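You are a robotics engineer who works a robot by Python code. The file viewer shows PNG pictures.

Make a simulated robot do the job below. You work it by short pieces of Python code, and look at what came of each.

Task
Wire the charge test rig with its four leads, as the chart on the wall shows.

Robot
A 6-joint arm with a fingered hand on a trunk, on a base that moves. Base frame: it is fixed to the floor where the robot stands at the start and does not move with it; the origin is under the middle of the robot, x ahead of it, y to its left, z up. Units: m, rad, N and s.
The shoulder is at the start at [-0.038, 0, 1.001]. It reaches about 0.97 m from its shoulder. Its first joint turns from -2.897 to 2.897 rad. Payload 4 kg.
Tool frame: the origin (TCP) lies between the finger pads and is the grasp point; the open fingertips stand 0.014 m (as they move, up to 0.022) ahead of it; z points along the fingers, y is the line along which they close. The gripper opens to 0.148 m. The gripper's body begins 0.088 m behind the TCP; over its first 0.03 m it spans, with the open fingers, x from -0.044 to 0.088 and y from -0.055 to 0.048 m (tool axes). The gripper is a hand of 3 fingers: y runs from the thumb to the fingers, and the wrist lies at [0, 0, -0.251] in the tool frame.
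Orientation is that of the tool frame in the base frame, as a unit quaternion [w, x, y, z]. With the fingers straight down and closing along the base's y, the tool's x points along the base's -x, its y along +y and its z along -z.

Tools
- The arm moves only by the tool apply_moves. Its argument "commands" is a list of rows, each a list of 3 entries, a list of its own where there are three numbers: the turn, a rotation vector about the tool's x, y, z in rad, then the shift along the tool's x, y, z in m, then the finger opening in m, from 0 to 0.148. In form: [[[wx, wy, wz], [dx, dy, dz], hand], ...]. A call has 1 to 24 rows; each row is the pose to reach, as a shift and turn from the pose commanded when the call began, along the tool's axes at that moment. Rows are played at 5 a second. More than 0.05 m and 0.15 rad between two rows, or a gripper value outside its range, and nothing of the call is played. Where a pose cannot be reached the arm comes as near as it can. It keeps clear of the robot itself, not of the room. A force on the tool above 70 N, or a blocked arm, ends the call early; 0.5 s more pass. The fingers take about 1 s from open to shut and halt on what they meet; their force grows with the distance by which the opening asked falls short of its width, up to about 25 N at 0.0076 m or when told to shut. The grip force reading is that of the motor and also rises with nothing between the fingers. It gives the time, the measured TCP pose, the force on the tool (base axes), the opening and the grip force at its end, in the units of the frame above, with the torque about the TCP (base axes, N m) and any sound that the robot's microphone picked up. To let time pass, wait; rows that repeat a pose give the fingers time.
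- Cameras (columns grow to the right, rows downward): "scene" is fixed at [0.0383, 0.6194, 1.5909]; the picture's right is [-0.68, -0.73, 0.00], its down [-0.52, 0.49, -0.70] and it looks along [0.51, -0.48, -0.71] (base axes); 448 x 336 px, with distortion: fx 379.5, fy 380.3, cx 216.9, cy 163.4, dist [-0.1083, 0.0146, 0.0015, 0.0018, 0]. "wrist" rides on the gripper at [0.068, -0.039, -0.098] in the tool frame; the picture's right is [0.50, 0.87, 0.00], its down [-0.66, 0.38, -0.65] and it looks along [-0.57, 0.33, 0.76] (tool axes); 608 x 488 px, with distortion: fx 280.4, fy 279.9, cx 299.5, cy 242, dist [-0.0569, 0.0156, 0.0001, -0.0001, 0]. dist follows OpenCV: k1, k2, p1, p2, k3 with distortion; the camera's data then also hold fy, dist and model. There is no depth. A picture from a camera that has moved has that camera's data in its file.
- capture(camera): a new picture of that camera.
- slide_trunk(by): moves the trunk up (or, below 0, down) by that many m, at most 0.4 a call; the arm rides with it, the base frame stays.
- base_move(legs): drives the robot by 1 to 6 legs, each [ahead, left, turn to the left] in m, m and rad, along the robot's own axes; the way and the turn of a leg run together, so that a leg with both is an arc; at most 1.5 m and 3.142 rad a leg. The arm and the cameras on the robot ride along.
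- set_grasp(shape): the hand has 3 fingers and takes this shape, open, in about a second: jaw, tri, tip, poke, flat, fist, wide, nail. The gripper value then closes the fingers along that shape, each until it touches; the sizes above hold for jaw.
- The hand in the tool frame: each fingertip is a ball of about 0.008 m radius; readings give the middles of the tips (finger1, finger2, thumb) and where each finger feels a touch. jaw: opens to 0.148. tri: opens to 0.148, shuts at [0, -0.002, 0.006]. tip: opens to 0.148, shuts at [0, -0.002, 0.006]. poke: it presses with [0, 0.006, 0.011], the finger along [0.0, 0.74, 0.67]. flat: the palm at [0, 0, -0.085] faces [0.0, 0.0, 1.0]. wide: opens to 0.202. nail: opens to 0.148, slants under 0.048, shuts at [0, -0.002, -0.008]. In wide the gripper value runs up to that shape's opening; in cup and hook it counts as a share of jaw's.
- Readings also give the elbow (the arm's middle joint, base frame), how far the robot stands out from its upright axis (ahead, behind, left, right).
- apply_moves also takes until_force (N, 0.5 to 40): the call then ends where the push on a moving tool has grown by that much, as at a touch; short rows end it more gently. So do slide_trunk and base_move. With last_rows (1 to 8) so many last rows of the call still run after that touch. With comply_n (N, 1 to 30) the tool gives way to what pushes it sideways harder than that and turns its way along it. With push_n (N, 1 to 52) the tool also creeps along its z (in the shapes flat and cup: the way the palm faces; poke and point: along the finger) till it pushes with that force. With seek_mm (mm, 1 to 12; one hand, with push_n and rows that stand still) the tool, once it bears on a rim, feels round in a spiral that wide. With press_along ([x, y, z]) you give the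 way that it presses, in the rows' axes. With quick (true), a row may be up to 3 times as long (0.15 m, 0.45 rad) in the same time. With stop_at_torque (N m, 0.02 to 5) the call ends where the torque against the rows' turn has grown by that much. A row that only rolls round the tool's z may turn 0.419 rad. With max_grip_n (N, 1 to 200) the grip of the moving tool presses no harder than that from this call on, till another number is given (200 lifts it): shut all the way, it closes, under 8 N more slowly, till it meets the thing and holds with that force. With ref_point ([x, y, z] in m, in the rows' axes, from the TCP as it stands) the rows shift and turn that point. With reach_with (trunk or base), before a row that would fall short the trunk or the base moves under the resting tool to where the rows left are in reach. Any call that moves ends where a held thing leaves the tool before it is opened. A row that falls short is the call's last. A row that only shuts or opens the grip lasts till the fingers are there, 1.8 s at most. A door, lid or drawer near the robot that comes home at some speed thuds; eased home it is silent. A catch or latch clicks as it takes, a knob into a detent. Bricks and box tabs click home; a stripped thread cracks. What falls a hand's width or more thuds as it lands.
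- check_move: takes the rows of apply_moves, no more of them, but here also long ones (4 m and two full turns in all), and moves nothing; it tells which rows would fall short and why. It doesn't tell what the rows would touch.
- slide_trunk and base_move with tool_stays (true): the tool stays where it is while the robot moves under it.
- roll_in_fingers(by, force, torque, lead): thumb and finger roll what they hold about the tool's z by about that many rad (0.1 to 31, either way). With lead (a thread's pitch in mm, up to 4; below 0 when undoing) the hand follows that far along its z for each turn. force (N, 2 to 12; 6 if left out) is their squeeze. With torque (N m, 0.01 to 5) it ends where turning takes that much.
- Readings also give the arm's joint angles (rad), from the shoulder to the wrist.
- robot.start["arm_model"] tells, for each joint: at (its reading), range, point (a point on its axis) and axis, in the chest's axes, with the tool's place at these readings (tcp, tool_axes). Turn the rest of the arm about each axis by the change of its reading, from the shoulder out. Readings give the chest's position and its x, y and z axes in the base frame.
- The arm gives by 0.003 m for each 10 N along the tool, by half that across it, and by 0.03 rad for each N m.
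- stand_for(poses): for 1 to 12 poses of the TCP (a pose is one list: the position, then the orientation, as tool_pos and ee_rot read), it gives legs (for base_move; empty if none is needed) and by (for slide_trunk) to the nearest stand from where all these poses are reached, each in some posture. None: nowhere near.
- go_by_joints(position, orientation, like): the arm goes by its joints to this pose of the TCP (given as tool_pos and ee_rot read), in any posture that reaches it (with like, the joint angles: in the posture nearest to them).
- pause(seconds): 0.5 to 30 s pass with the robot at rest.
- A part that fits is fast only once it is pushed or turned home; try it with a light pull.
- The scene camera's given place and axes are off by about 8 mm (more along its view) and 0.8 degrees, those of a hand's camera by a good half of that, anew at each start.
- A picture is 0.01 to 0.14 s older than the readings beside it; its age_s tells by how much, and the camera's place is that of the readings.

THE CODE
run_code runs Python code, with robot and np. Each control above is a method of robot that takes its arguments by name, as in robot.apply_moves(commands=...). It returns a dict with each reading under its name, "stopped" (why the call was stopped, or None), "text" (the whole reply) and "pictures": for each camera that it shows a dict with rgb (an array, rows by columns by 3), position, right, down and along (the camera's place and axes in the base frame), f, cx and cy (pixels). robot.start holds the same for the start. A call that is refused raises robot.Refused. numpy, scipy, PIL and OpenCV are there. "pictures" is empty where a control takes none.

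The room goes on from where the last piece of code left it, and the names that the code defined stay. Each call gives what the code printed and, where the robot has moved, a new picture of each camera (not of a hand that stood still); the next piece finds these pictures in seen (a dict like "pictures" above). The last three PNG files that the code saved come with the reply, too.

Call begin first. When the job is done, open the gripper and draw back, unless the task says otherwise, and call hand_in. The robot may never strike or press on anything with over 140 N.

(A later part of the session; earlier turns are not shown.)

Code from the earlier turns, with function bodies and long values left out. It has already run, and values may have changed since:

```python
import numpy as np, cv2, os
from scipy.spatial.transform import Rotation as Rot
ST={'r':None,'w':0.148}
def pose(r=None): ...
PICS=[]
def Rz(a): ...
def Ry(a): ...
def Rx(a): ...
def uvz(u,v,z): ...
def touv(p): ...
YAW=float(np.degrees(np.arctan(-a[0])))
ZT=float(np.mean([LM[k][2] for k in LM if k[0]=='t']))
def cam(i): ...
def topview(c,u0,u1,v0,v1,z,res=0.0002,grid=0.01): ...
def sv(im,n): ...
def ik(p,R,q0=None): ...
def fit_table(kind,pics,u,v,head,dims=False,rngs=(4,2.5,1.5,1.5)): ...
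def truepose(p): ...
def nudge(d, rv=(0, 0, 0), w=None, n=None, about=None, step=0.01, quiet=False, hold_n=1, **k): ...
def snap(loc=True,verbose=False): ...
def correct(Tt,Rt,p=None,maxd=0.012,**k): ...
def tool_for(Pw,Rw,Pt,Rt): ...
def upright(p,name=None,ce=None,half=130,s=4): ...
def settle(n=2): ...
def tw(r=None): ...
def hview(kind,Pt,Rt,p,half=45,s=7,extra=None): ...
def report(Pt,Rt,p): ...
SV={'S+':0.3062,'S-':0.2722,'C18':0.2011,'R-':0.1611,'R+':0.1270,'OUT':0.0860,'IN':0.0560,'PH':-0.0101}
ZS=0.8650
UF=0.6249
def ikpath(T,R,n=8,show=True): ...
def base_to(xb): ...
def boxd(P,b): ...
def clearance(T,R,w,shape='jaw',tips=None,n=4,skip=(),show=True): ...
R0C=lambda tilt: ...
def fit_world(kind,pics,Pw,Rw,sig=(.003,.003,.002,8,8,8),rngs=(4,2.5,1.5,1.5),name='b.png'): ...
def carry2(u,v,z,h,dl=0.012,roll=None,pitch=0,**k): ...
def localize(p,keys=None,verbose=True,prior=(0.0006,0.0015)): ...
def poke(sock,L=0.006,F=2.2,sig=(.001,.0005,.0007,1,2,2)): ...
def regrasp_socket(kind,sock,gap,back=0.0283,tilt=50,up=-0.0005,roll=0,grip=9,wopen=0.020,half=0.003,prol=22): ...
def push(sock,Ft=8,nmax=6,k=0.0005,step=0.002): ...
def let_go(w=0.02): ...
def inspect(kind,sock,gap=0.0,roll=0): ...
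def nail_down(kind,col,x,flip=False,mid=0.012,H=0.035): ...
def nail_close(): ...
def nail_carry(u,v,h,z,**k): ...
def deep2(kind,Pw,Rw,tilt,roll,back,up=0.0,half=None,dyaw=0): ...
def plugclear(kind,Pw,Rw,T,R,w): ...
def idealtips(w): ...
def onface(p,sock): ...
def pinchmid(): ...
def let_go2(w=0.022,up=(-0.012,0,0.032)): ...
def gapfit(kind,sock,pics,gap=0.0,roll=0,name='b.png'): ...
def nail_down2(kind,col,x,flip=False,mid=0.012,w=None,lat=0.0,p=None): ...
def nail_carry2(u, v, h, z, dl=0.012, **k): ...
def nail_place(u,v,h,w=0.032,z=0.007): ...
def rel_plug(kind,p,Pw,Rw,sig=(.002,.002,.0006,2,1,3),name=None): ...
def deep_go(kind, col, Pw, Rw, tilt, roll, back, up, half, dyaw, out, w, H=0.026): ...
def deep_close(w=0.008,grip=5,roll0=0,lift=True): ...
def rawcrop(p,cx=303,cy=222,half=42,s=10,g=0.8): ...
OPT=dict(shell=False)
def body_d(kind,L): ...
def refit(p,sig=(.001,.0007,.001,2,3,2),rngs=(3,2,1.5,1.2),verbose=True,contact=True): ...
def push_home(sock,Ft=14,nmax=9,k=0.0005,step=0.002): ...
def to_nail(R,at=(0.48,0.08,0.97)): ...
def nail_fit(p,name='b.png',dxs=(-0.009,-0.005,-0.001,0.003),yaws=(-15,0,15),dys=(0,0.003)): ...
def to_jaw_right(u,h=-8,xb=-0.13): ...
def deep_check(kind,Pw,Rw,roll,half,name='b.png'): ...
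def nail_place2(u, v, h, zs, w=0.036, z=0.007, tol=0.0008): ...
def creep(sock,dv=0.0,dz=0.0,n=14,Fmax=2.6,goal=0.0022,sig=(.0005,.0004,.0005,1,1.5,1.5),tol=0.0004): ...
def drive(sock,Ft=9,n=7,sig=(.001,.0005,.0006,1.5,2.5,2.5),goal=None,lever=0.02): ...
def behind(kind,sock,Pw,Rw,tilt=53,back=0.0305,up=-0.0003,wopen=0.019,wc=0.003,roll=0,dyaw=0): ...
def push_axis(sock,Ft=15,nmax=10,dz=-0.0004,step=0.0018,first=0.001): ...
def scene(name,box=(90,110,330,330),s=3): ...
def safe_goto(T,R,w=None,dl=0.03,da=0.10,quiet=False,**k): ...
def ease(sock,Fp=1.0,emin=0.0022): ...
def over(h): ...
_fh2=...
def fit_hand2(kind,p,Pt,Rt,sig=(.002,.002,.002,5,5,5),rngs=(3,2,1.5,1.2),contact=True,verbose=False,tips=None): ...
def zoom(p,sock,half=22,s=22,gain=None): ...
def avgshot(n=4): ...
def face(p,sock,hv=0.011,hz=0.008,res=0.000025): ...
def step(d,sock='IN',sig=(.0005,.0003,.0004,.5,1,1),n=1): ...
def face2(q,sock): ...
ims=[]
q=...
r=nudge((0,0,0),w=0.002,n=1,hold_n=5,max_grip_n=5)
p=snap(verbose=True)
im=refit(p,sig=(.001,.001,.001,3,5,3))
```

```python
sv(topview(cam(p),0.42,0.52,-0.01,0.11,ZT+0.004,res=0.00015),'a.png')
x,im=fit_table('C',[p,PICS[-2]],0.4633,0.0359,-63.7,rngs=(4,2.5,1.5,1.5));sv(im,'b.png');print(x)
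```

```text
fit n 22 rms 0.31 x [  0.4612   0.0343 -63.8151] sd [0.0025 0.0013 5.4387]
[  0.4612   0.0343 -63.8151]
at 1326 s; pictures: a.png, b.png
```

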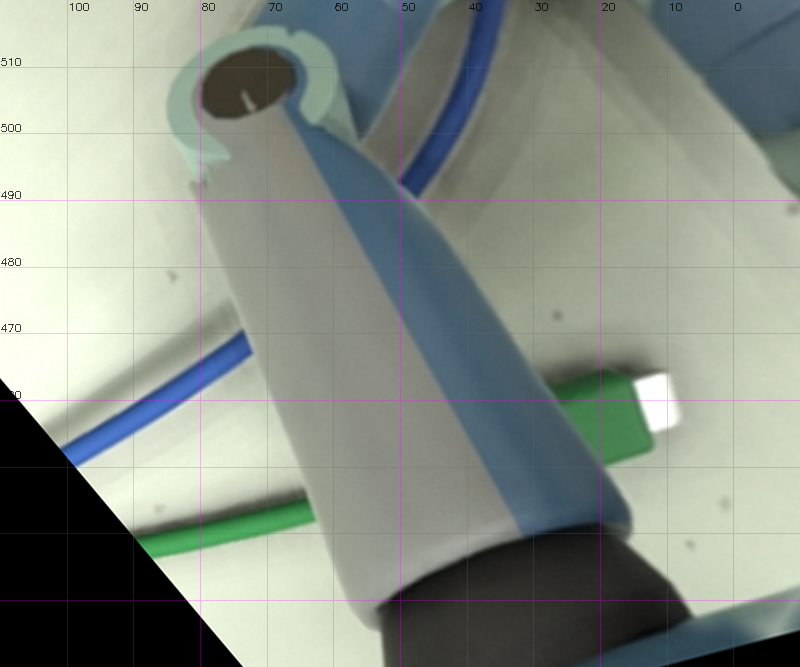

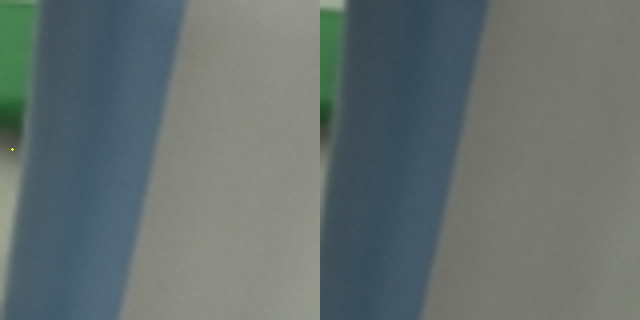

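```python
xg,im=fit_table('C',[p,PICS[-2]],0.458,0.0145,-73,rngs=(4,2.5,1.5,1.5));sv(im,'b.png');print(xg)
r=nudge((-0.01,0,0.016),n=5,hold_n=0,quiet=True)
T,R=tool_for(uvz(0.458,0.02,0.832),Rz(YAW-68),ST['Pt'],ST['Rt']);print(np.round(ikpath(T,R,6,False),2))
carry2(0.50,0.05,0.852,-35,quiet=True);print(ST['r']['gripper_width'],ST['r']['finger_force'],ST['r']['joint angles'])
carry2(0.452,0.055,0.850,-62,quiet=True);r=settle(2);print(r['gripper_width'],r['finger_force'],r['joint angles'],r.get('touch'))
p=snap(verbose=True);sv(upright(p,half=130,s=3),'a.png')
```

```text
fit n 95 rms 0.34 x [  0.4585   0.0151 -72.9898] sd [0.     0.0001 0.6376]
[  0.4585   0.0151 -72.9898]
[[-0.28  0.25  0.    1.64 -0.59  0.21  1.87]
 [-0.35  0.25  0.    1.66 -1.09  0.37  2.54]
 [-0.42  0.26  0.    1.65 -1.18  0.56  2.8 ]
 [-0.47  0.3   0.    1.61 -1.17  0.76  2.96]
 [-0.51  0.35  0.    1.53 -1.12  0.95  3.08]
 [-0.54  0.41  0.    1.44 -1.06  1.13  3.17]]
0.0067 4.9 [-0.459, 0.265, 0.0, 1.599, -1.079, 0.642, 2.752]
Traceback (most recent call last):
  File "code210", line 5, in <module>
    carry2(0.452,0.055,0.850,-62,quiet=True);r=settle(2);print(r['gripper_width'],r['finger_force'],r['joint angles'],r.get('touch'))
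    ~~~~~~^^^^^^^^^^^^^^^^^^^^^^^^^^^^^^^^^^
  File "code64", line 5, in carry2
    return safe_goto(T,R,dl=dl,da=0.06,**k)
  File "code174", line 5, in safe_goto
    return _sg(T,R,w,dl,da,quiet,**k)
  File "code49", line 9, in safe_goto
    if 'every row' not in c: raise RuntimeError(c)
                             ^^^^^^^^^^^^^^^^^^^^^
RuntimeError: would fall short: row 6, 7, 8 (row 6: joint 6 at its end (1 is at the shoulder); short by 0.006 m and 0.052 rad; another posture of the arm reaches the last pose; with reach_with the robot looks for a place from which the rows are in reach)
at 1332 s; pictures: scene, wrist, b.png
```

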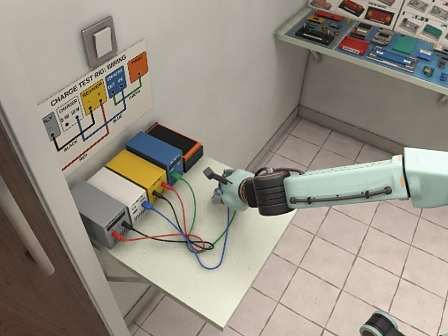

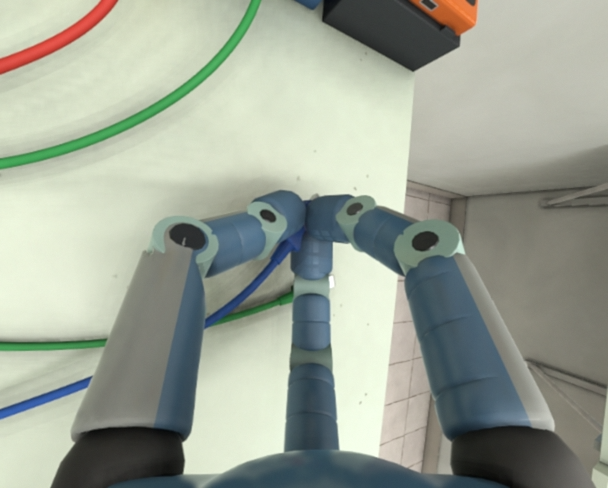

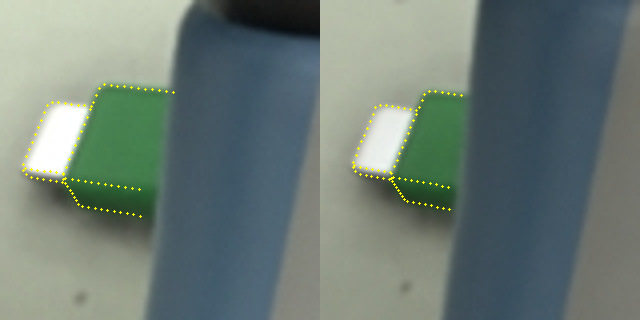

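```python
p=snap();im=refit(p,sig=(.001,.001,.001,3,5,3));sv(np.ascontiguousarray(im),'b.png')
q0=np.array(ST['r']['joint angles'])
for h in (-60,-70):
  T,R=tool_for(uvz(0.458,0.02,0.832),Rz(YAW+h),ST['Pt'],ST['Rt'])
  print(h,np.round(Rot.from_matrix(Rz(YAW).T@R@R0C(50).T).as_euler('ZYX',degrees=True),1))
  for db in (0,0.03,0.05,0.07,0.09):
    q,e=ik(T+[db,0,0],R,q0);print(db,np.round(q,2),round(e,4))
print(ST['r']['robot x, y, heading'])
```

```text
fit2 n 48 score 0.54 x [0.  0.  0.4] [0.7 3.2 0.6] sd [0.23 0.28 0.62] [2.6 2.3 0.9] tip d [17.2  7.4  8.6]
plug front uvz [0.5015 0.0477 0.8525] head/pitch(down+)/roll [-34.5   3.6   0.4] 
 tips in plug frame mm [[-6.9, -2.4, 10.0], [-12.6, -8.5, 2.1], [-13.7, 9.2, 4.1]]
-60 [-63.3   1.3  11.7]
0 [-0.54  0.36  0.    1.56 -1.18  1.03  3.19] 0.0
0.03 [-0.51  0.42  0.    1.44 -1.15  1.03  3.12] 0.0
0.05 [-0.49  0.47  0.    1.36 -1.13  1.03  3.07] 0.0
0.07 [-0.48  0.51  0.    1.26 -1.1   1.03  3.01] 0.0
0.09 [-0.46  0.57  0.    1.16 -1.08  1.04  2.95] 0.0
-70 [-73.3   1.3  11.7]
0 [-0.56  0.45  0.    1.41 -1.1   1.2   3.22] 0.0
0.03 [-0.53  0.52  0.    1.27 -1.08  1.2   3.15] 0.0
0.05 [-0.51  0.57  0.    1.18 -1.06  1.21  3.1 ] 0.0
0.07 [-0.5   0.62  0.    1.07 -1.05  1.23  3.04] 0.0
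0.09 [-0.48  0.69  0.    0.94 -1.03  1.24  2.97] 0.0
[-0.1823, -0.0052, 0.006]
at 1332 s; pictures: b.png
```

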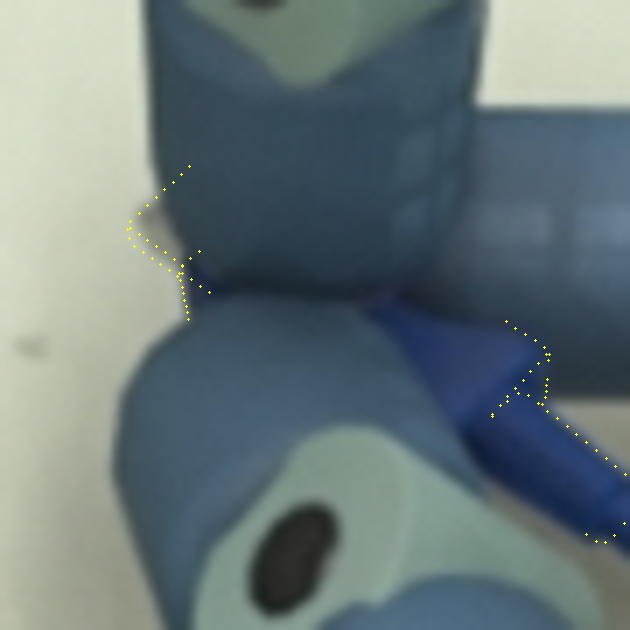

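```python
base_to(-0.252);r=settle(2);print(r['gripper_width'],r['finger_force'],r['joint angles'],touv(pose()[0]))
T,R=tool_for(uvz(0.452,0.05,0.848),Rz(YAW-66)@Rx(-8),ST['Pt'],ST['Rt']);print(np.round(ikpath(T,R,3,False),2))
carry2(0.452,0.050,0.848,-66,roll=-8,quiet=True);r=settle(2);print(r['gripper_width'],r['finger_force'],r['joint angles'],r.get('touch'))
p=snap(verbose=True);sv(upright(p,half=110,s=4),'a.png')
im=refit(p,sig=(.001,.001,.001,3,5,3))
xg2,im=fit_table('C',[p],*xg,rngs=(4,2.5,1.5,1.5));sv(im,'b.png');print(xg2)
```

```text
base [-0.2499, -0.0012, 0.007] None
0.0052 4.8 [-0.403, 0.428, 0.0, 1.314, -0.934, 0.66, 2.55] [0.4909 0.0556 0.8624]
[[-0.47  0.48  0.    1.24 -1.    0.89  2.71]
 [-0.52  0.55  0.    1.13 -1.02  1.12  2.8 ]
 [-0.55  0.65  0.    0.98 -1.02  1.34  2.86]]
0.0058 5.2 [-0.552, 0.658, 0.0, 0.967, -1.021, 1.347, 2.855] [[0.0005, 0.0012, 0.0083], [-0.0056, 0.0042, 0.0061], [-0.0016, -0.0071, 0.0049]]
loc face 0 specks 3 median px 0.16 dx [ 0.4 -0.3 -0.3  0.1 -0.5 -0.2]
fit2 n 50 score 0.52 x [0.1 0.2 0.2] [0.5 3.9 0. ] sd [0.25 0.29 0.61] [2.6 2.1 1. ] tip d [17.3  7.6  8.4]
plug front uvz [0.453  0.0478 0.8467] head/pitch(down+)/roll [-66.8   3.7  -7.7] 
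 tips in plug frame mm [[-8.3, -2.4, 10.6], [-12.9, -8.8, 2.1], [-13.0, 8.3, 3.6]]
fit n 76 rms 0.3 x [  0.4586   0.0145 -73.0064] sd [0.0001 0.0001 0.6109]
[  0.4586   0.0145 -73.0064]
at 1338 s; pictures: scene, wrist, a.png, b.png
```

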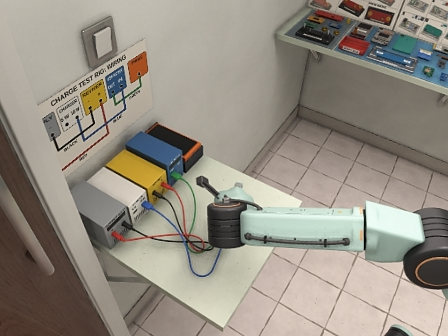

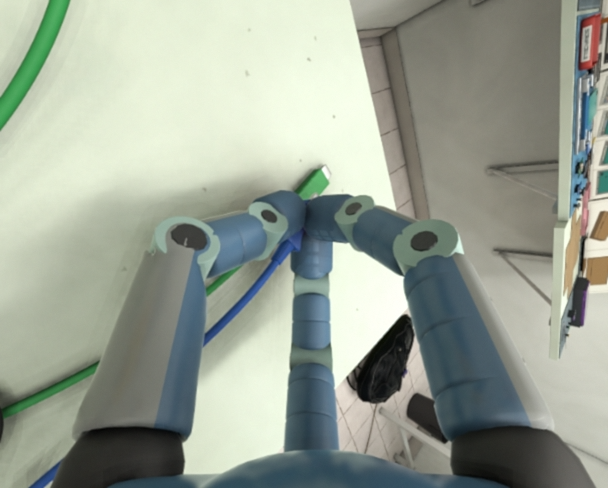

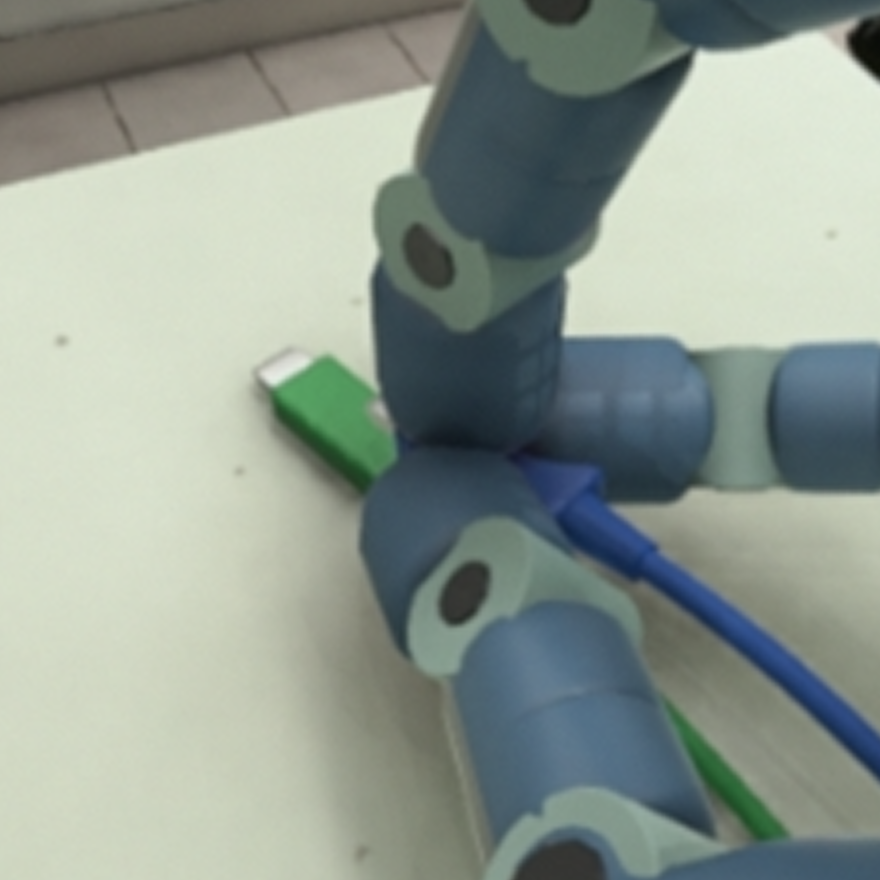

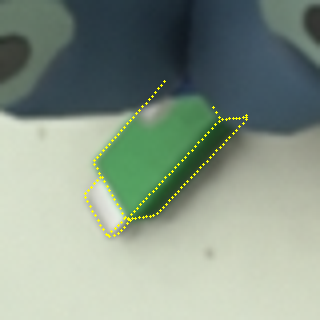

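```python
def handang(R): return np.round(Rot.from_matrix(Rz(YAW).T@R@R0C(50).T).as_euler('ZYX',degrees=True),1)
h=-71;dirv=np.array([np.cos(np.radians(h)),np.sin(np.radians(h))]);cg=np.array([0.4586,0.0145])-0.0125*np.array([np.cos(np.radians(-73)),np.sin(np.radians(-73))])
fr=cg+0.0117*dirv
T,R=tool_for(uvz(fr[0],fr[1],ZT+0.00975),Rz(YAW+h)@Ry(2)@Rx(-6),ST['Pt'],ST['Rt']);print(fr,handang(R));clearance(T,R,0.008,n=3);print(np.round(ikpath(T,R,2,False),2))
safe_goto(T+[0,0,0.008],R,dl=0.008,da=0.05,quiet=True);settle(2);p=snap(verbose=True);refit(p,sig=(.001,.001,.001,3,4,3))
T,R=tool_for(uvz(fr[0],fr[1],ZT+0.00975),Rz(YAW+h)@Ry(2)@Rx(-6),ST['Pt'],ST['Rt']);print(handang(R))
o,Rr=truepose(p);Pc=o+Rr@(ST['Pt']-ST['Rt'][:,0]*0.0117);d=np.r_[cg,ZT+0.00975]-touv(Pc);print(np.round(d*1000,1))
r=nudge((d[0],d[1],d[2]+0.003),n=3,hold_n=2,quiet=True);p=snap();refit(p,sig=(.001,.001,.001,3,4,3));tw()
sv(upright(p,half=80,s=5),'a.png')
```

```text
[0.4588 0.0154] [-74.   -0.9   5.3]
clear [('table', 'f2nail', 0.1), ('table', 'f2dist', 1.3), ('table', 'thnail', 1.9)]
[[-0.53  0.68  0.    0.96 -1.03  1.35  2.89]
 [-0.5   0.7   0.    0.95 -1.05  1.34  2.92]]
loc face 0 specks 3 median px 0.16 dx [ 0.5 -0.1 -0.5 -0.  -0.6 -0.7]
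fit2 n 49 score 0.49 x [-0.3  0.   0.2] [0.9 1.  0.1] sd [0.29 0.3  0.59] [2.6 2.  1. ] tip d [17.2  7.6  8.4]
plug front uvz [0.4594 0.0138 0.8383] head/pitch(down+)/roll [-70.7   3.1  -4.8] 
 tips in plug frame mm [[-8.1, -2.3, 10.5], [-12.6, -8.8, 2.1], [-12.7, 8.3, 3.4]]
[-74.   -2.    4.5]
[-0.6  1.7 -9.1]
fit2 n 52 score 0.42 x [-0.1  0.   0.3] [0.9 1.4 0.7] sd [0.3  0.3  0.57] [2.6 2.  1. ] tip d [17.1  7.7  8.3]
plug front uvz [0.4576 0.0173 0.8321] head/pitch(down+)/roll [-70.2   4.6  -3.9] 
 tips in plug frame mm [[-8.3, -2.3, 10.5], [-12.6, -8.8, 2.1], [-12.6, 8.3, 3.0]]
   tips z-ZT [22.8 15.2 15. ] f1-f2 gap 11.5 tool [[4.5, 3.9, 4.0], [-6.6, 6.8, 4.8], [0.1, -8.9, 5.2]]
at 1342 s; pictures: scene, wrist, a.png
```

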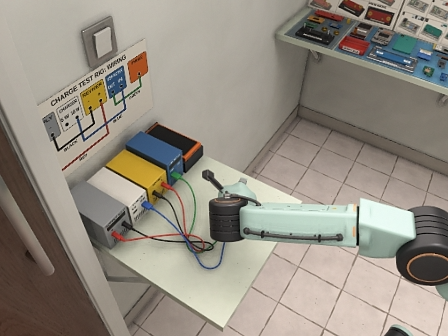

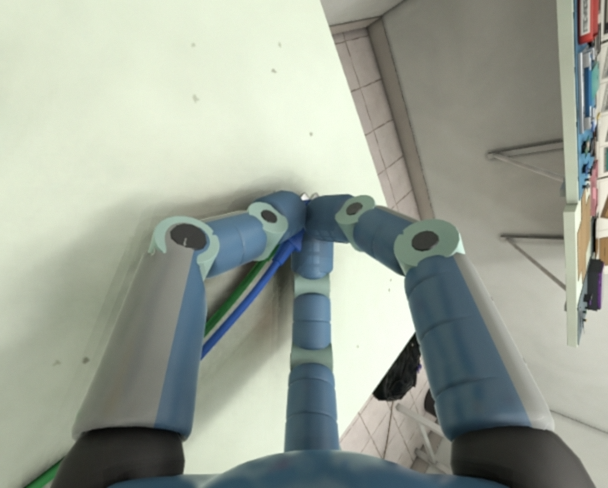

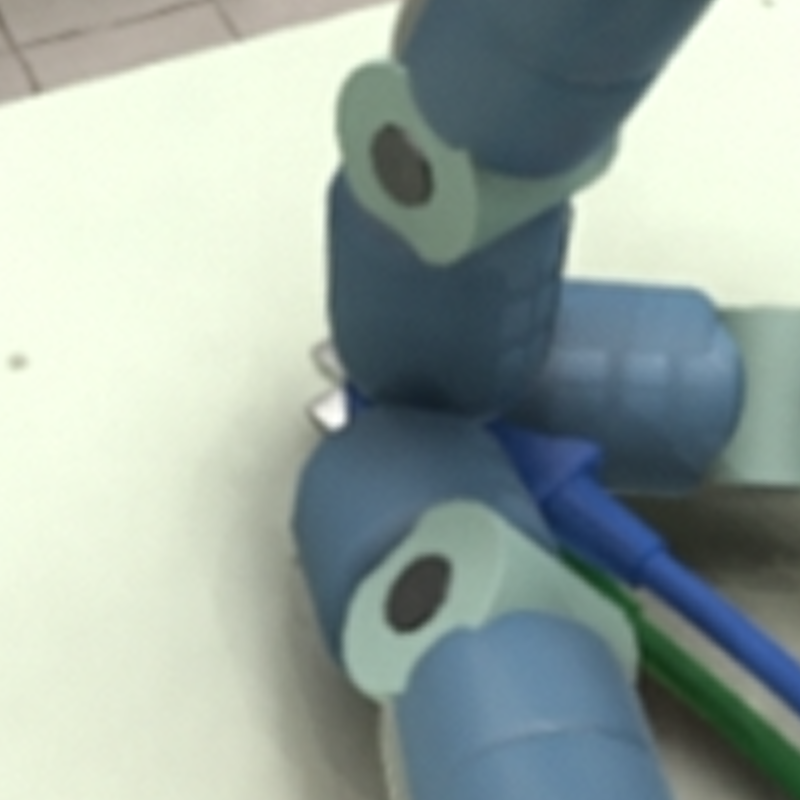

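```python
for i in range(5):
    r=nudge((0,0,-0.001),n=1,hold_n=3,quiet=True);F=touv(r['mean force']);print(np.round(F,1),touv(pose()[0]))
    if F[2]>0.9: break
p=snap();refit(p,sig=(.001,.001,.001,3,4,3));tw();o,Rr=truepose(p);Pw=o+Rr@ST['Pt'];Rw=Rr@ST['Rt']
r=nudge((0,0,0),w=0.012,n=1,hold_n=3,max_grip_n=5,quiet=True)
r=nudge((0,0,0.0008),w=0.022,n=1,hold_n=4,quiet=True);tw();p=snap(verbose=True)
sv(upright(p,half=80,s=5),'a.png')
P2,R2=fit_world('C',[p],uvz(*touv(Pw)[:2],ZT+0.00975),Rz(YAW-71),sig=(.002,.002,.0005,3,2,4))
```

```text
[-0.5  0.1  0.4] [0.4521 0.0315 0.841 ]
[-0.5  0.3  2.8] [0.4521 0.031  0.8402]
fit2 n 54 score 0.45 x [0.2 0.  0.9] [0.7 1.2 1. ] sd [0.3  0.3  0.55] [2.6 1.8 1. ] tip d [16.5  7.7  8.3]
plug front uvz [0.458  0.0161 0.8318] head/pitch(down+)/roll [-69.2   5.7  -3.1] 
 tips in plug frame mm [[-8.7, -2.3, 9.8], [-13.0, -8.8, 1.4], [-12.6, 8.2, 2.1]]
   tips z-ZT [22.  14.4 14.2] f1-f2 gap 11.5 tool [[4.5, 3.9, 4.0], [-6.6, 6.8, 4.8], [0.1, -8.9, 5.2]]
   tips z-ZT [29.7  8.6  9.8] f1-f2 gap 31.7 tool [[16.5, 8.6, 6.0], [-15.1, 10.4, 4.4], [0.6, -19.0, 6.1]]
fit n 122 rms 0.3 x [ 0.0004 -0.0013  0.0009 -0.0526  1.7939 -2.5774] sd [0.0002 0.0002 0.0004 1.6615 0.8361 0.4972]
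front [0.4564 0.0152 0.8304] head/pitch/roll [-73.6   1.8  -0.1]
at 1346 s; pictures: scene, wrist, a.png, b.png
```

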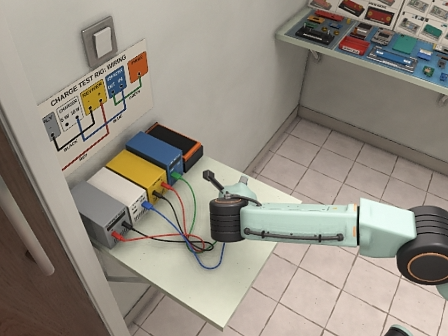

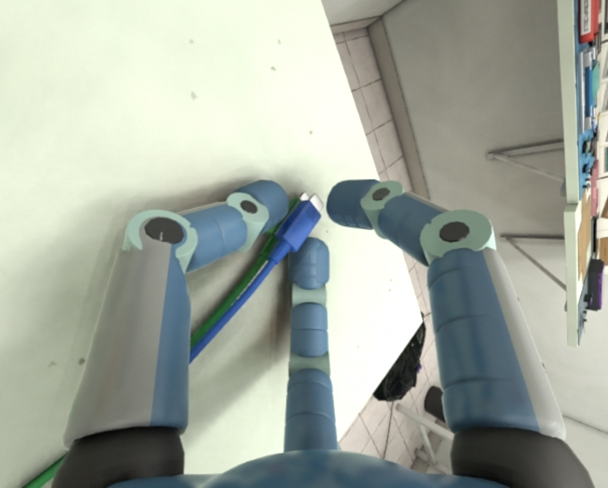

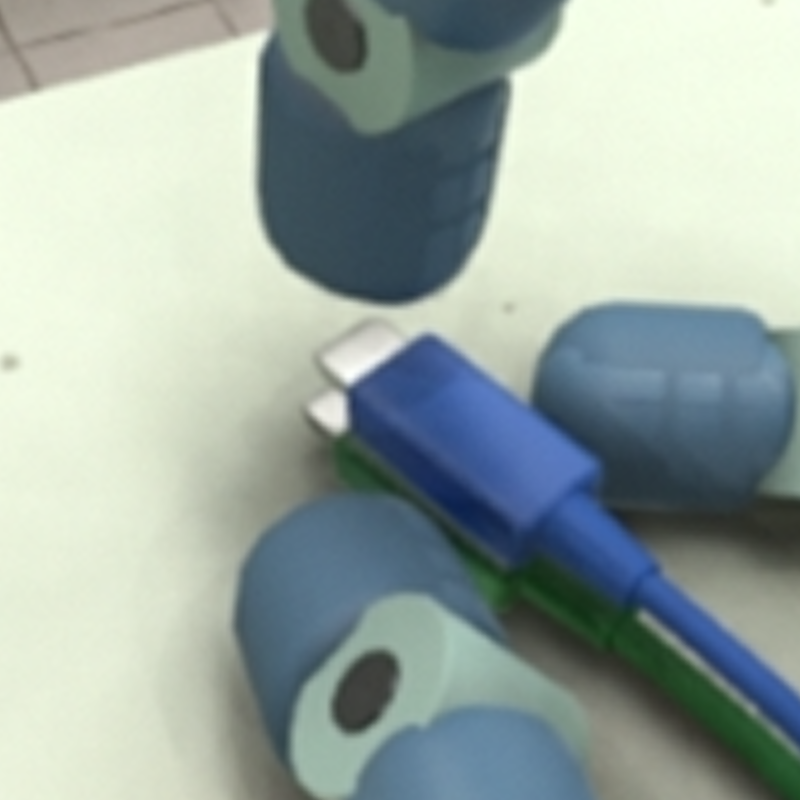

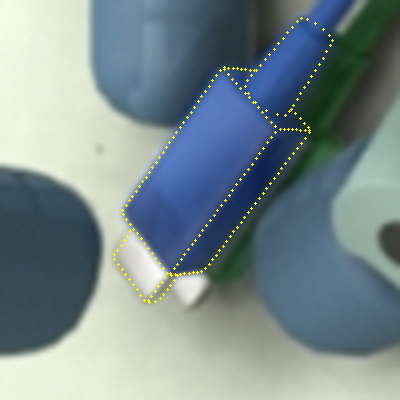

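```python
Pw=uvz(0.4566,0.0153,ZT+0.00975);Rw=Rz(YAW-73.6)
for tilt in (50,54,58):
    T,R,U=deep2('C',Pw,Rw,tilt,0,0.0305,0.001,0.00265,0)
    print(tilt,touv(T),np.round(ikpath(T,R,2,False)[-1],2));clearance(T,R,0.012,n=3)
    print('  tips',np.round((T+idealtips(0.0086)@R.T-Pw)@Rw*1000,1).tolist())
```

```text
50 [0.4477 0.0457 0.8372] [-0.53  0.74  0.    0.85 -1.01  1.43  2.81]
clear [('table', 'f2nail', -1.7), ('table', 'thnail', -1.7), ('table', 'f2dist', -0.3)]
  tips [[-19.5, 0.0, 13.3], [-31.4, -10.7, -0.9], [-31.4, 10.7, -0.9]]
54 [0.4475 0.0461 0.8371] [-0.54  0.75  0.    0.88 -1.08  1.44  2.86]
clear [('table', 'f2nail', -1.5), ('table', 'thnail', -1.5), ('table', 'f2dist', -0.3)]
  tips [[-20.4, 0.0, 14.0], [-31.3, -10.7, -0.9], [-31.3, 10.7, -0.9]]
58 [0.4474 0.0465 0.837 ] [-0.55  0.77  0.    0.9  -1.15  1.46  2.91]
clear [('table', 'f2nail', -1.3), ('table', 'thnail', -1.3), ('table', 'f2dist', -0.4)]
  tips [[-21.4, -0.0, 14.7], [-31.1, -10.7, -1.0], [-31.1, 10.7, -1.0]]
at 1346 s; pictures: none, as the robot has not moved
```

```python
T,R,U=deep2('C',Pw,Rw,56,0,0.0305,0.0025,0.0025,0)
r=nudge((0,0,0.003),n=1,hold_n=1,quiet=True)
safe_goto(T+U*0.006,R,0.022,dl=0.004,da=0.04,quiet=True);settle(2);p=snap(verbose=True)
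P2,R2=fit_world('C',[p],Pw,Rw,sig=(.002,.002,.0003,2,1,3),name=None)
T,R,U=deep2('C',P2,Rz(YAW+Rot.from_matrix(Rz(YAW).T@R2).as_euler('ZYX',degrees=True)[0]),56,0,0.0305,0.0025,0.0025,0)
correct(T+U*0.004,R,p,quiet=True);r=nudge((0,0,0),w=0.014,n=1,hold_n=4,quiet=True);p=snap()
correct(T,R,p,quiet=True,step=0.002);r=settle(2);print(np.round(touv(r['mean force']),1),r.get('touch'),r['gripper_width']);tw()
ST['g']=dict(kind='C',col='b',top='f1');ST['deep']=(T,R,U,P2,R2)
p,m=deep_check('C',P2,R2,0,0.0025);sv(upright(p,half=80,s=5),'a.png')
```

```text
loc face 0 specks 2 median px 0.05 dx [ 0.7 -0.1 -0.1 -0.2 -0.5 -0. ]
fit n 106 rms 0.27 x [ 0.0009  0.      0.0003 -0.5048 -0.4465  1.1595] sd [0.0002 0.0002 0.0003 1.3483 0.5391 0.4298]
front [0.4571 0.0146 0.8302] head/pitch/roll [-72.4  -0.4  -0.5]
corr mm [-0.3  0.2 -2.7] deg [-0.1  0.1  1.1]
corr mm [ 0.7 -1.  -3.8] deg [-0.1  0.   0.2]
[ 0.1 -0.2 -0.2] None 0.0134
   tips z-ZT [26.1  9.2  8.5] f1-f2 gap 24.9 tool [[11.9, 6.7, 6.6], [-12.9, 8.3, 6.3], [-0.3, -15.4, 6.0]]
fit n 91 rms 0.27 x [-0.0002  0.0005  0.0003 -0.4974  0.057  -0.7926] sd [0.0004 0.0003 0.0004 1.3902 0.5319 0.462 ]
front [0.4573 0.0148 0.8305] head/pitch/roll [-73.2  -0.4  -1. ]
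closed tips [[-19.7, 0.1, 15.8], [-29.8, -10.3, 0.7], [-30.1, 10.7, 1.0]]
at 1354 s; pictures: scene, wrist, b.png, a.png
```

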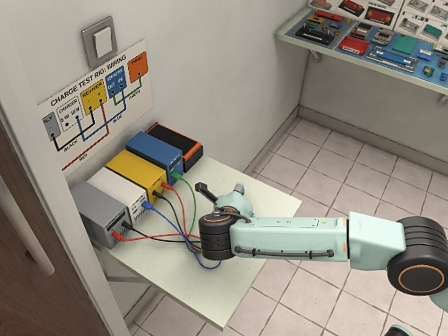

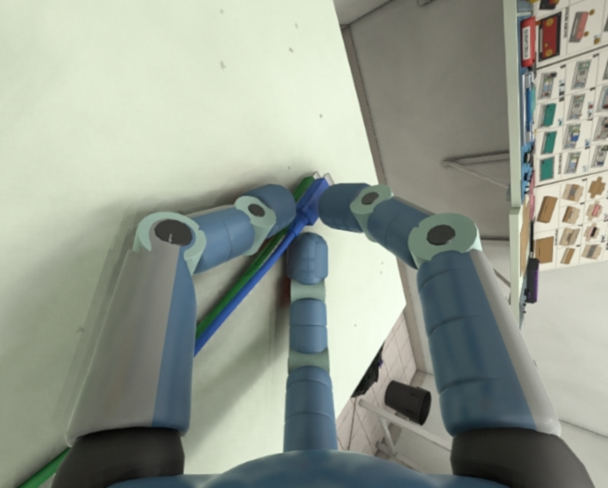

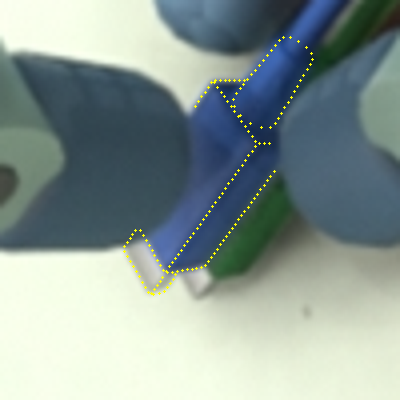

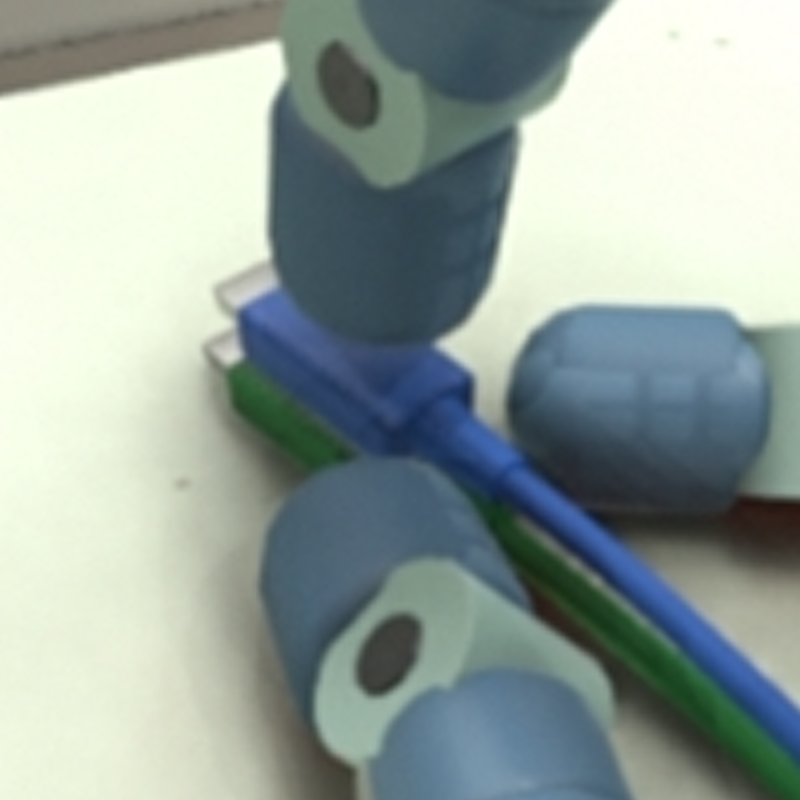

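```python
ims=[]
for w in (0.0095,0.0055,0.002):
    r=nudge((0,0,0),w=w,n=1,hold_n=5,max_grip_n=3);tw();p=snap();ims.append(upright(p,half=60,s=5))
    if r['finger_force']>2.0: break
sv(np.hstack(ims),'a.png')
P3,R3=fit_world('C',[p],P2,R2,sig=(.002,.002,.0006,3,3,5))
```

```text
t 1355.1 uvz [0.4459 0.0443 0.8385] F [ 0.1 -0.1  0.1] w 0.0083 ff 0.1 {} 
   tips z-ZT [24.9  9.8  9.3] f1-f2 gap 22.1 tool [[11.1, 5.3, 6.6], [-11.0, 6.3, 6.1], [0.0, -13.5, 6.2]]
t 1356.5 uvz [0.4459 0.0443 0.8385] F [-0.1  0.1  0.2] w 0.0068 ff 3.1 {} 
   tips z-ZT [22.  11.4 11.8] f1-f2 gap 15.2 tool [[7.1, 4.0, 5.7], [-8.1, 4.3, 5.4], [0.2, -9.8, 4.8]]
fit n 60 rms 0.22 x [ 0.001   0.0003  0.0003 -0.1626  2.3351  0.1791] sd [0.0005 0.0004 0.0005 1.4723 0.9004 0.715 ]
front [0.4577 0.0138 0.8301] head/pitch/roll [-72.3   1.9  -0.7]
at 1357 s; pictures: scene, wrist, a.png, b.png
```

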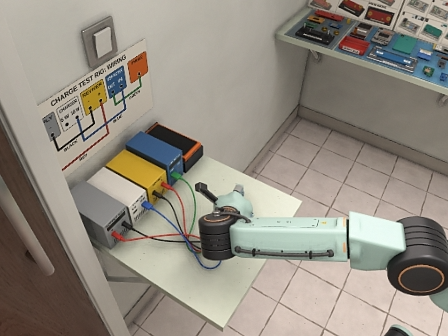

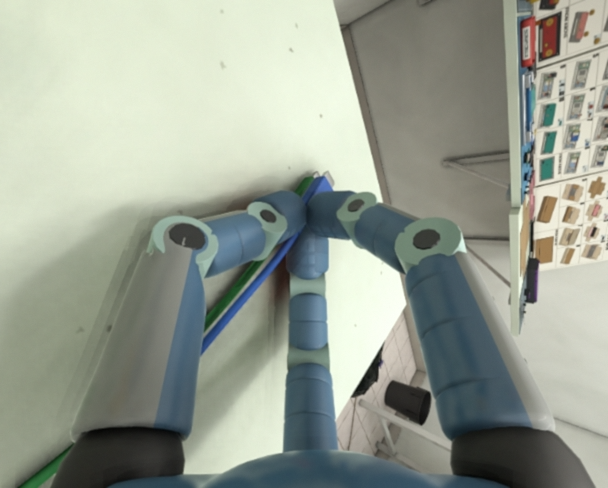

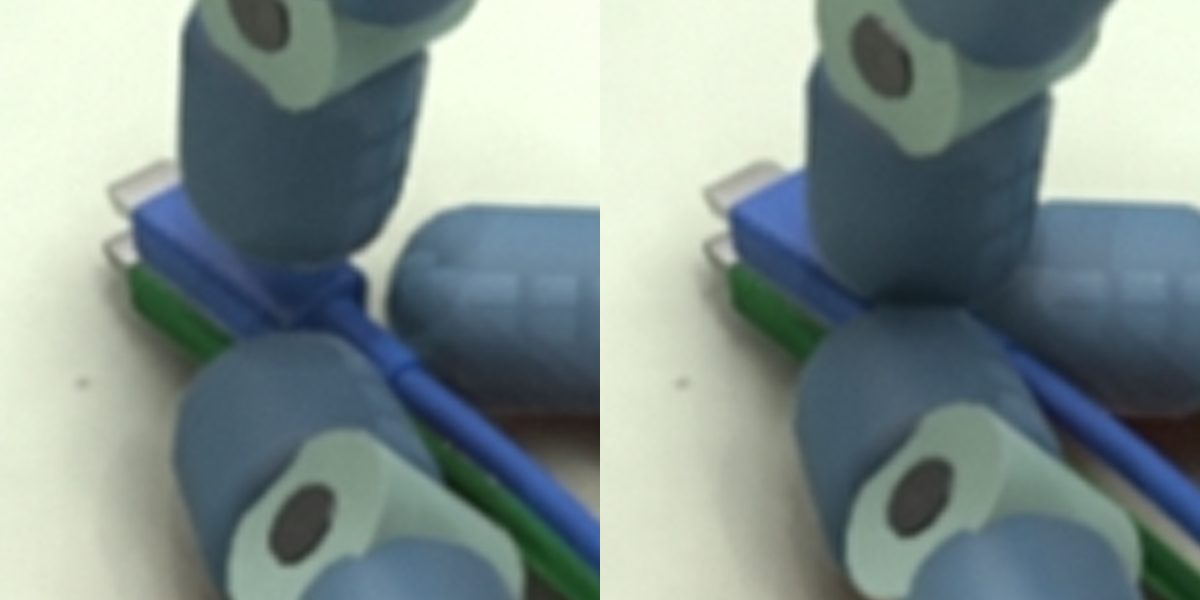

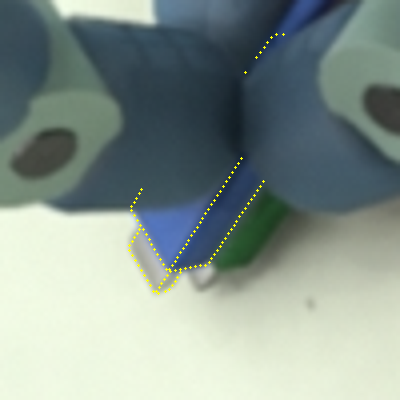

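```python
r=nudge((0,0,0.004),n=3,hold_n=3);tw();p=snap();sv(upright(p,half=60,s=6),'a.png')
P4,R4=fit_world('C',[p],P3,R3,sig=(.002,.002,.002,3,6,5))
```

```text
t 1357.8 uvz [0.447  0.0441 0.8422] F [0.  0.1 0.2] w 0.0068 ff 2.8 {} 
   tips z-ZT [25.7 15.1 15.5] f1-f2 gap 15.2 tool [[7.1, 4.0, 5.7], [-8.1, 4.3, 5.4], [0.2, -9.8, 4.8]]
fit n 53 rms 0.18 x [ 0.001  -0.0009  0.0018 -0.4507  1.7103 -1.114 ] sd [0.0012 0.0007 0.0011 1.4618 1.0641 0.8381]
front [0.4569 0.0124 0.8315] head/pitch/roll [-73.4   3.6  -1.2]
at 1358 s; pictures: scene, wrist, a.png, b.png
```

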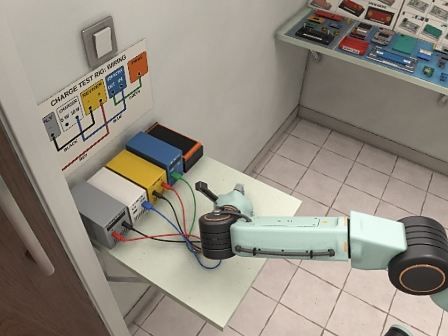

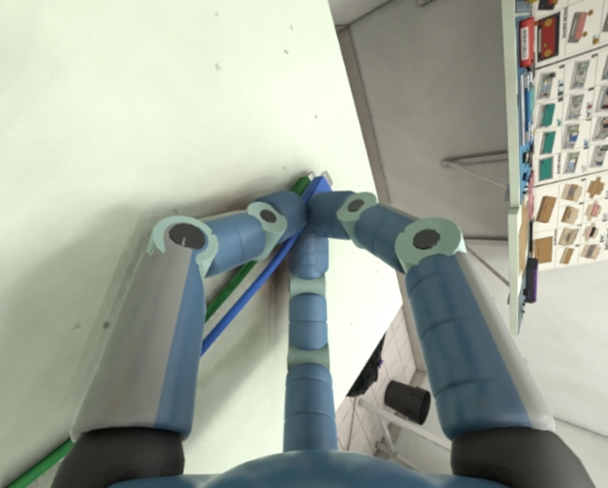

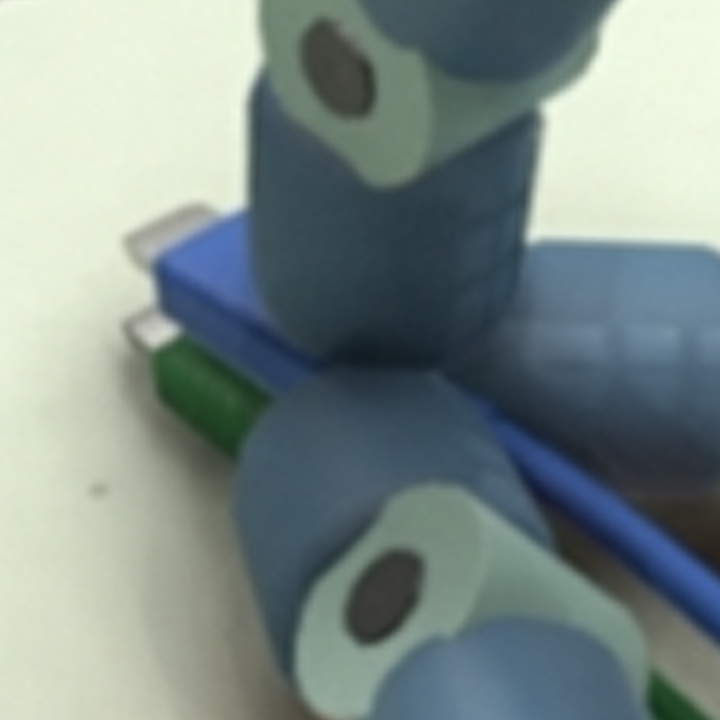

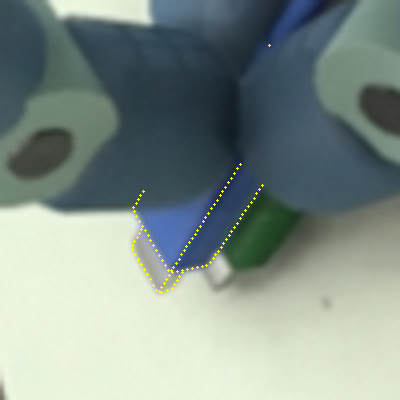

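```python
o0,R0_=truepose(PICS[-2]);Pt0,Rt0=R0_.T@(P3-o0),R0_.T@R3
r=nudge((0,0,0.010),n=5,hold_n=3);r=settle(3);tw();p=avgshot(3);sv(upright(p,half=60,s=6),'a.png')
OPT['shell']=True;OPT['C']=None
Pt,Rt,s=_fh2('C',p,Pt0,Rt0,sig=(.001,.001,.002,3,6,5),contact=False,verbose=True);report(Pt,Rt,p);sv(np.ascontiguousarray(hview('C',Pt,Rt,p)),'b.png')
```

```text
t 1359.5 uvz [0.4454 0.046  0.8524] F [0.2 0.3 0.2] w 0.0068 ff 3.4 {} 
   tips z-ZT [35.8 25.2 25.6] f1-f2 gap 15.2 tool [[7.1, 4.0, 5.7], [-8.1, 4.3, 5.4], [0.2, -9.8, 4.8]]
fit2 n 95 score 0.75 x [ 0.2 -0.1 -0.3] [-0.   2.7  0.2] sd [0.65 0.5  0.71] [1.  1.1 0.8] tip d [8.4 7.3 7.7]
plug front uvz [0.4558 0.014  0.8421] head/pitch(down+)/roll [-72.1   4.6  -0.7] 
 tips in plug frame mm [[-24.0, 0.5, 11.7], [-30.6, -7.3, 0.4], [-31.0, 9.1, 1.0]]
at 1360 s; pictures: scene, wrist, a.png, b.png
```

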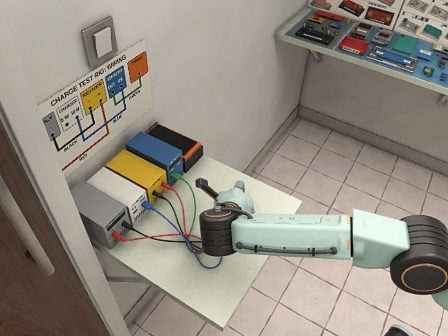

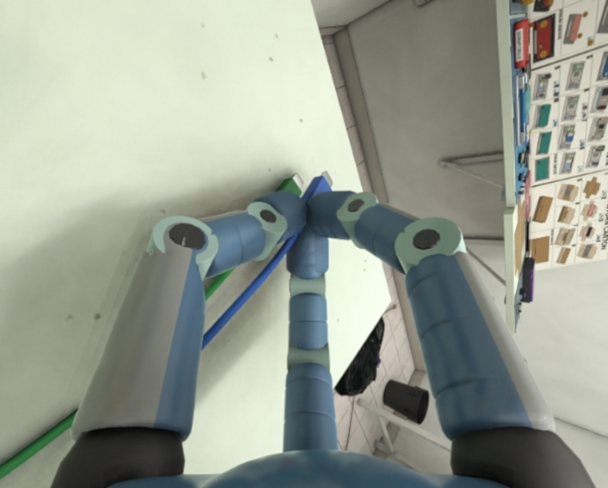

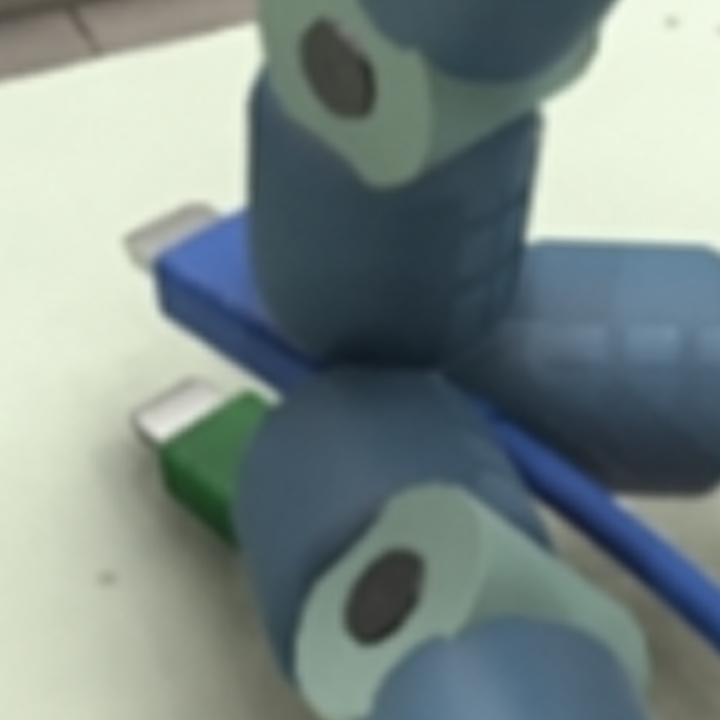

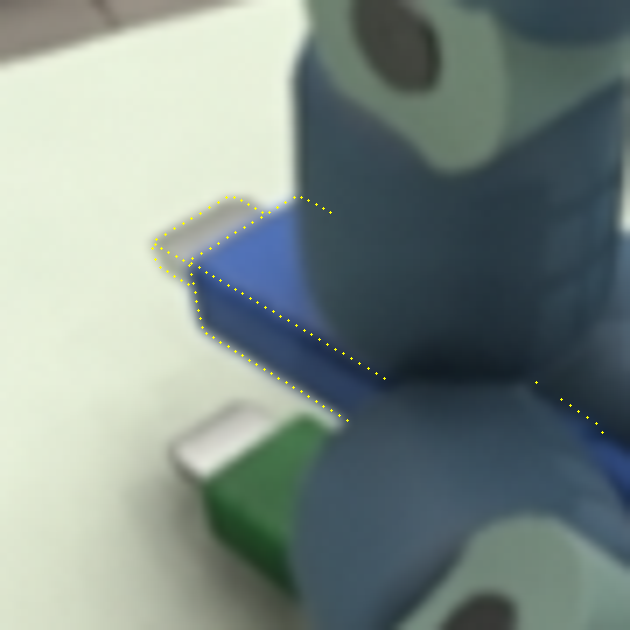

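```python
ST['Pt'],ST['Rt']=Pt,Rt;OPT['C']=Pt-Rt[:,0]*0.0308;ST['croll']=0
T,R=tool_for(uvz(UF,SV['IN'],ZS),Rz(YAW),Pt,Rt);print(handang(R));clearance(T,R,0.002,n=4)
q=np.array([-0.234,0.421,0.0,1.293,0.19,0.363,0.948])
for db in (0.0,-0.03,-0.07,-0.11): print(db,np.round(ik(T+[db,0,0],R,q)[0],2))
r=nudge((0,0,0.015),n=4,hold_n=0,quiet=True)
T,R=tool_for(uvz(0.585,0.054,0.866),Rz(YAW),Pt,Rt);print(np.round(ikpath(T,R,8,False),2))
```

```text
[ -0.3 -10.6   0.5]
clear [('tailOUT', 'thdist', 6.4), ('plugOUT', 'thdist', 7.3), ('tailOUT', 'thmid', 8.1), ('plugOUT', 'thnail', 10.1)]
0.0 [-0.25  0.57  0.    1.15 -0.23  0.13  1.23]
-0.03 [-0.26  0.49  0.    1.31 -0.7   0.07  1.71]
-0.07 [-0.28  0.38  0.    1.5   1.05 -0.07 -0.04]
-0.11 [-0.3   0.29  0.    1.66  0.66 -0.13  0.36]
[[-0.55  0.64  0.    1.03 -1.16  1.3   2.81]
 [-0.53  0.57  0.    1.16 -1.22  1.13  2.8 ]
 [-0.5   0.52  0.    1.26 -1.28  0.96  2.78]
 [-0.46  0.47  0.    1.34 -1.35  0.78  2.75]
 [-0.42  0.44  0.    1.39 -1.41  0.6   2.71]
 [-0.36  0.43  0.    1.41 -1.47  0.41  2.67]
 [-0.3   0.43  0.    1.4  -1.48  0.22  2.58]
 [-0.24  0.45  0.    1.36 -0.74  0.04  1.75]]
at 1362 s; pictures: scene, wrist
```

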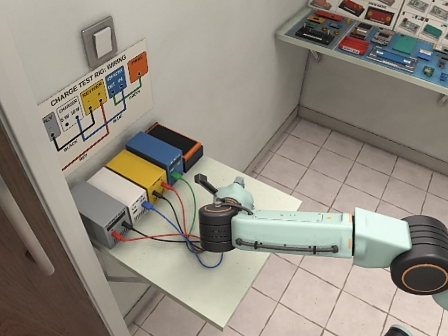

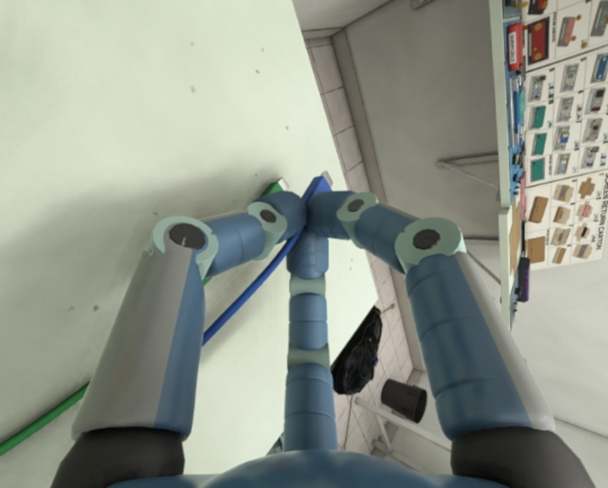

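```python
T,R=tool_for(uvz(UF,SV['IN'],ZS),Rz(YAW),Pt,Rt)
for db in (0.04,0.06,0.08): print(db,np.round(ik(T+[db,0,0],R,q)[0],2))
carry2(0.515,0.04,0.868,-35,quiet=True);r=settle(2);print(r['joint angles'],r['gripper_width'],r['finger_force'])
base_to(-0.31);r=settle(2);print(r['joint angles'],r['gripper_width'],r['finger_force'])
p=snap(verbose=True);im=refit(p,sig=(.001,.001,.001,3,5,5));sv(np.ascontiguousarray(im),'b.png')
T,R=tool_for(uvz(0.585,0.054,0.866),Rz(YAW),ST['Pt'],ST['Rt']);print(handang(R));print(np.round(ikpath(T,R,6,False),2))
```

```text
0.04 [-0.23  0.71  0.    0.88 -0.06  0.26  1.06]
0.06 [-0.22  0.81  0.    0.69 -0.02  0.35  1.02]
0.08 [-0.22  0.98  0.    0.33 -0.    0.53  1.  ]
[-0.487, 0.438, 0.0, 1.424, -1.464, 0.784, 2.859] 0.0068 3.1
base [-0.315, -0.0025, 0.004] None
[-0.44, 0.592, 0.0, 1.133, -1.326, 0.763, 2.651] 0.0068 2.4
loc face 2 specks 3 median px 0.21 dx [ 0.8  0.2 -0.1 -0.2  1.  -1. ]
fit2 n 95 score 0.67 x [ 0.3 -0.1 -0.2] [-0.8  1.3 -0.7] sd [0.49 0.29 0.41] [1.2 0.9 0.6] tip d [16.6  8.1  7.9]
plug front uvz [0.5153 0.0388 0.8672] head/pitch(down+)/roll [-35.5   1.2  -0.7] 
 tips in plug frame mm [[-24.5, 0.3, 11.7], [-30.8, -7.3, 0.2], [-31.4, 9.0, 0.9]]
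[  0.2 -11.9   1.4]
[[-0.41  0.57  0.    1.16 -1.34  0.64  2.62]
 [-0.37  0.57  0.    1.18 -1.34  0.51  2.56]
 [-0.33  0.57  0.    1.17 -1.3   0.38  2.47]
 [-0.29  0.58  0.    1.15 -1.18  0.26  2.28]
 [-0.25  0.6   0.    1.11 -0.76  0.16  1.82]
 [-0.21  0.63  0.    1.05  0.15  0.15  0.85]]
at 1368 s; pictures: scene, wrist, b.png
```

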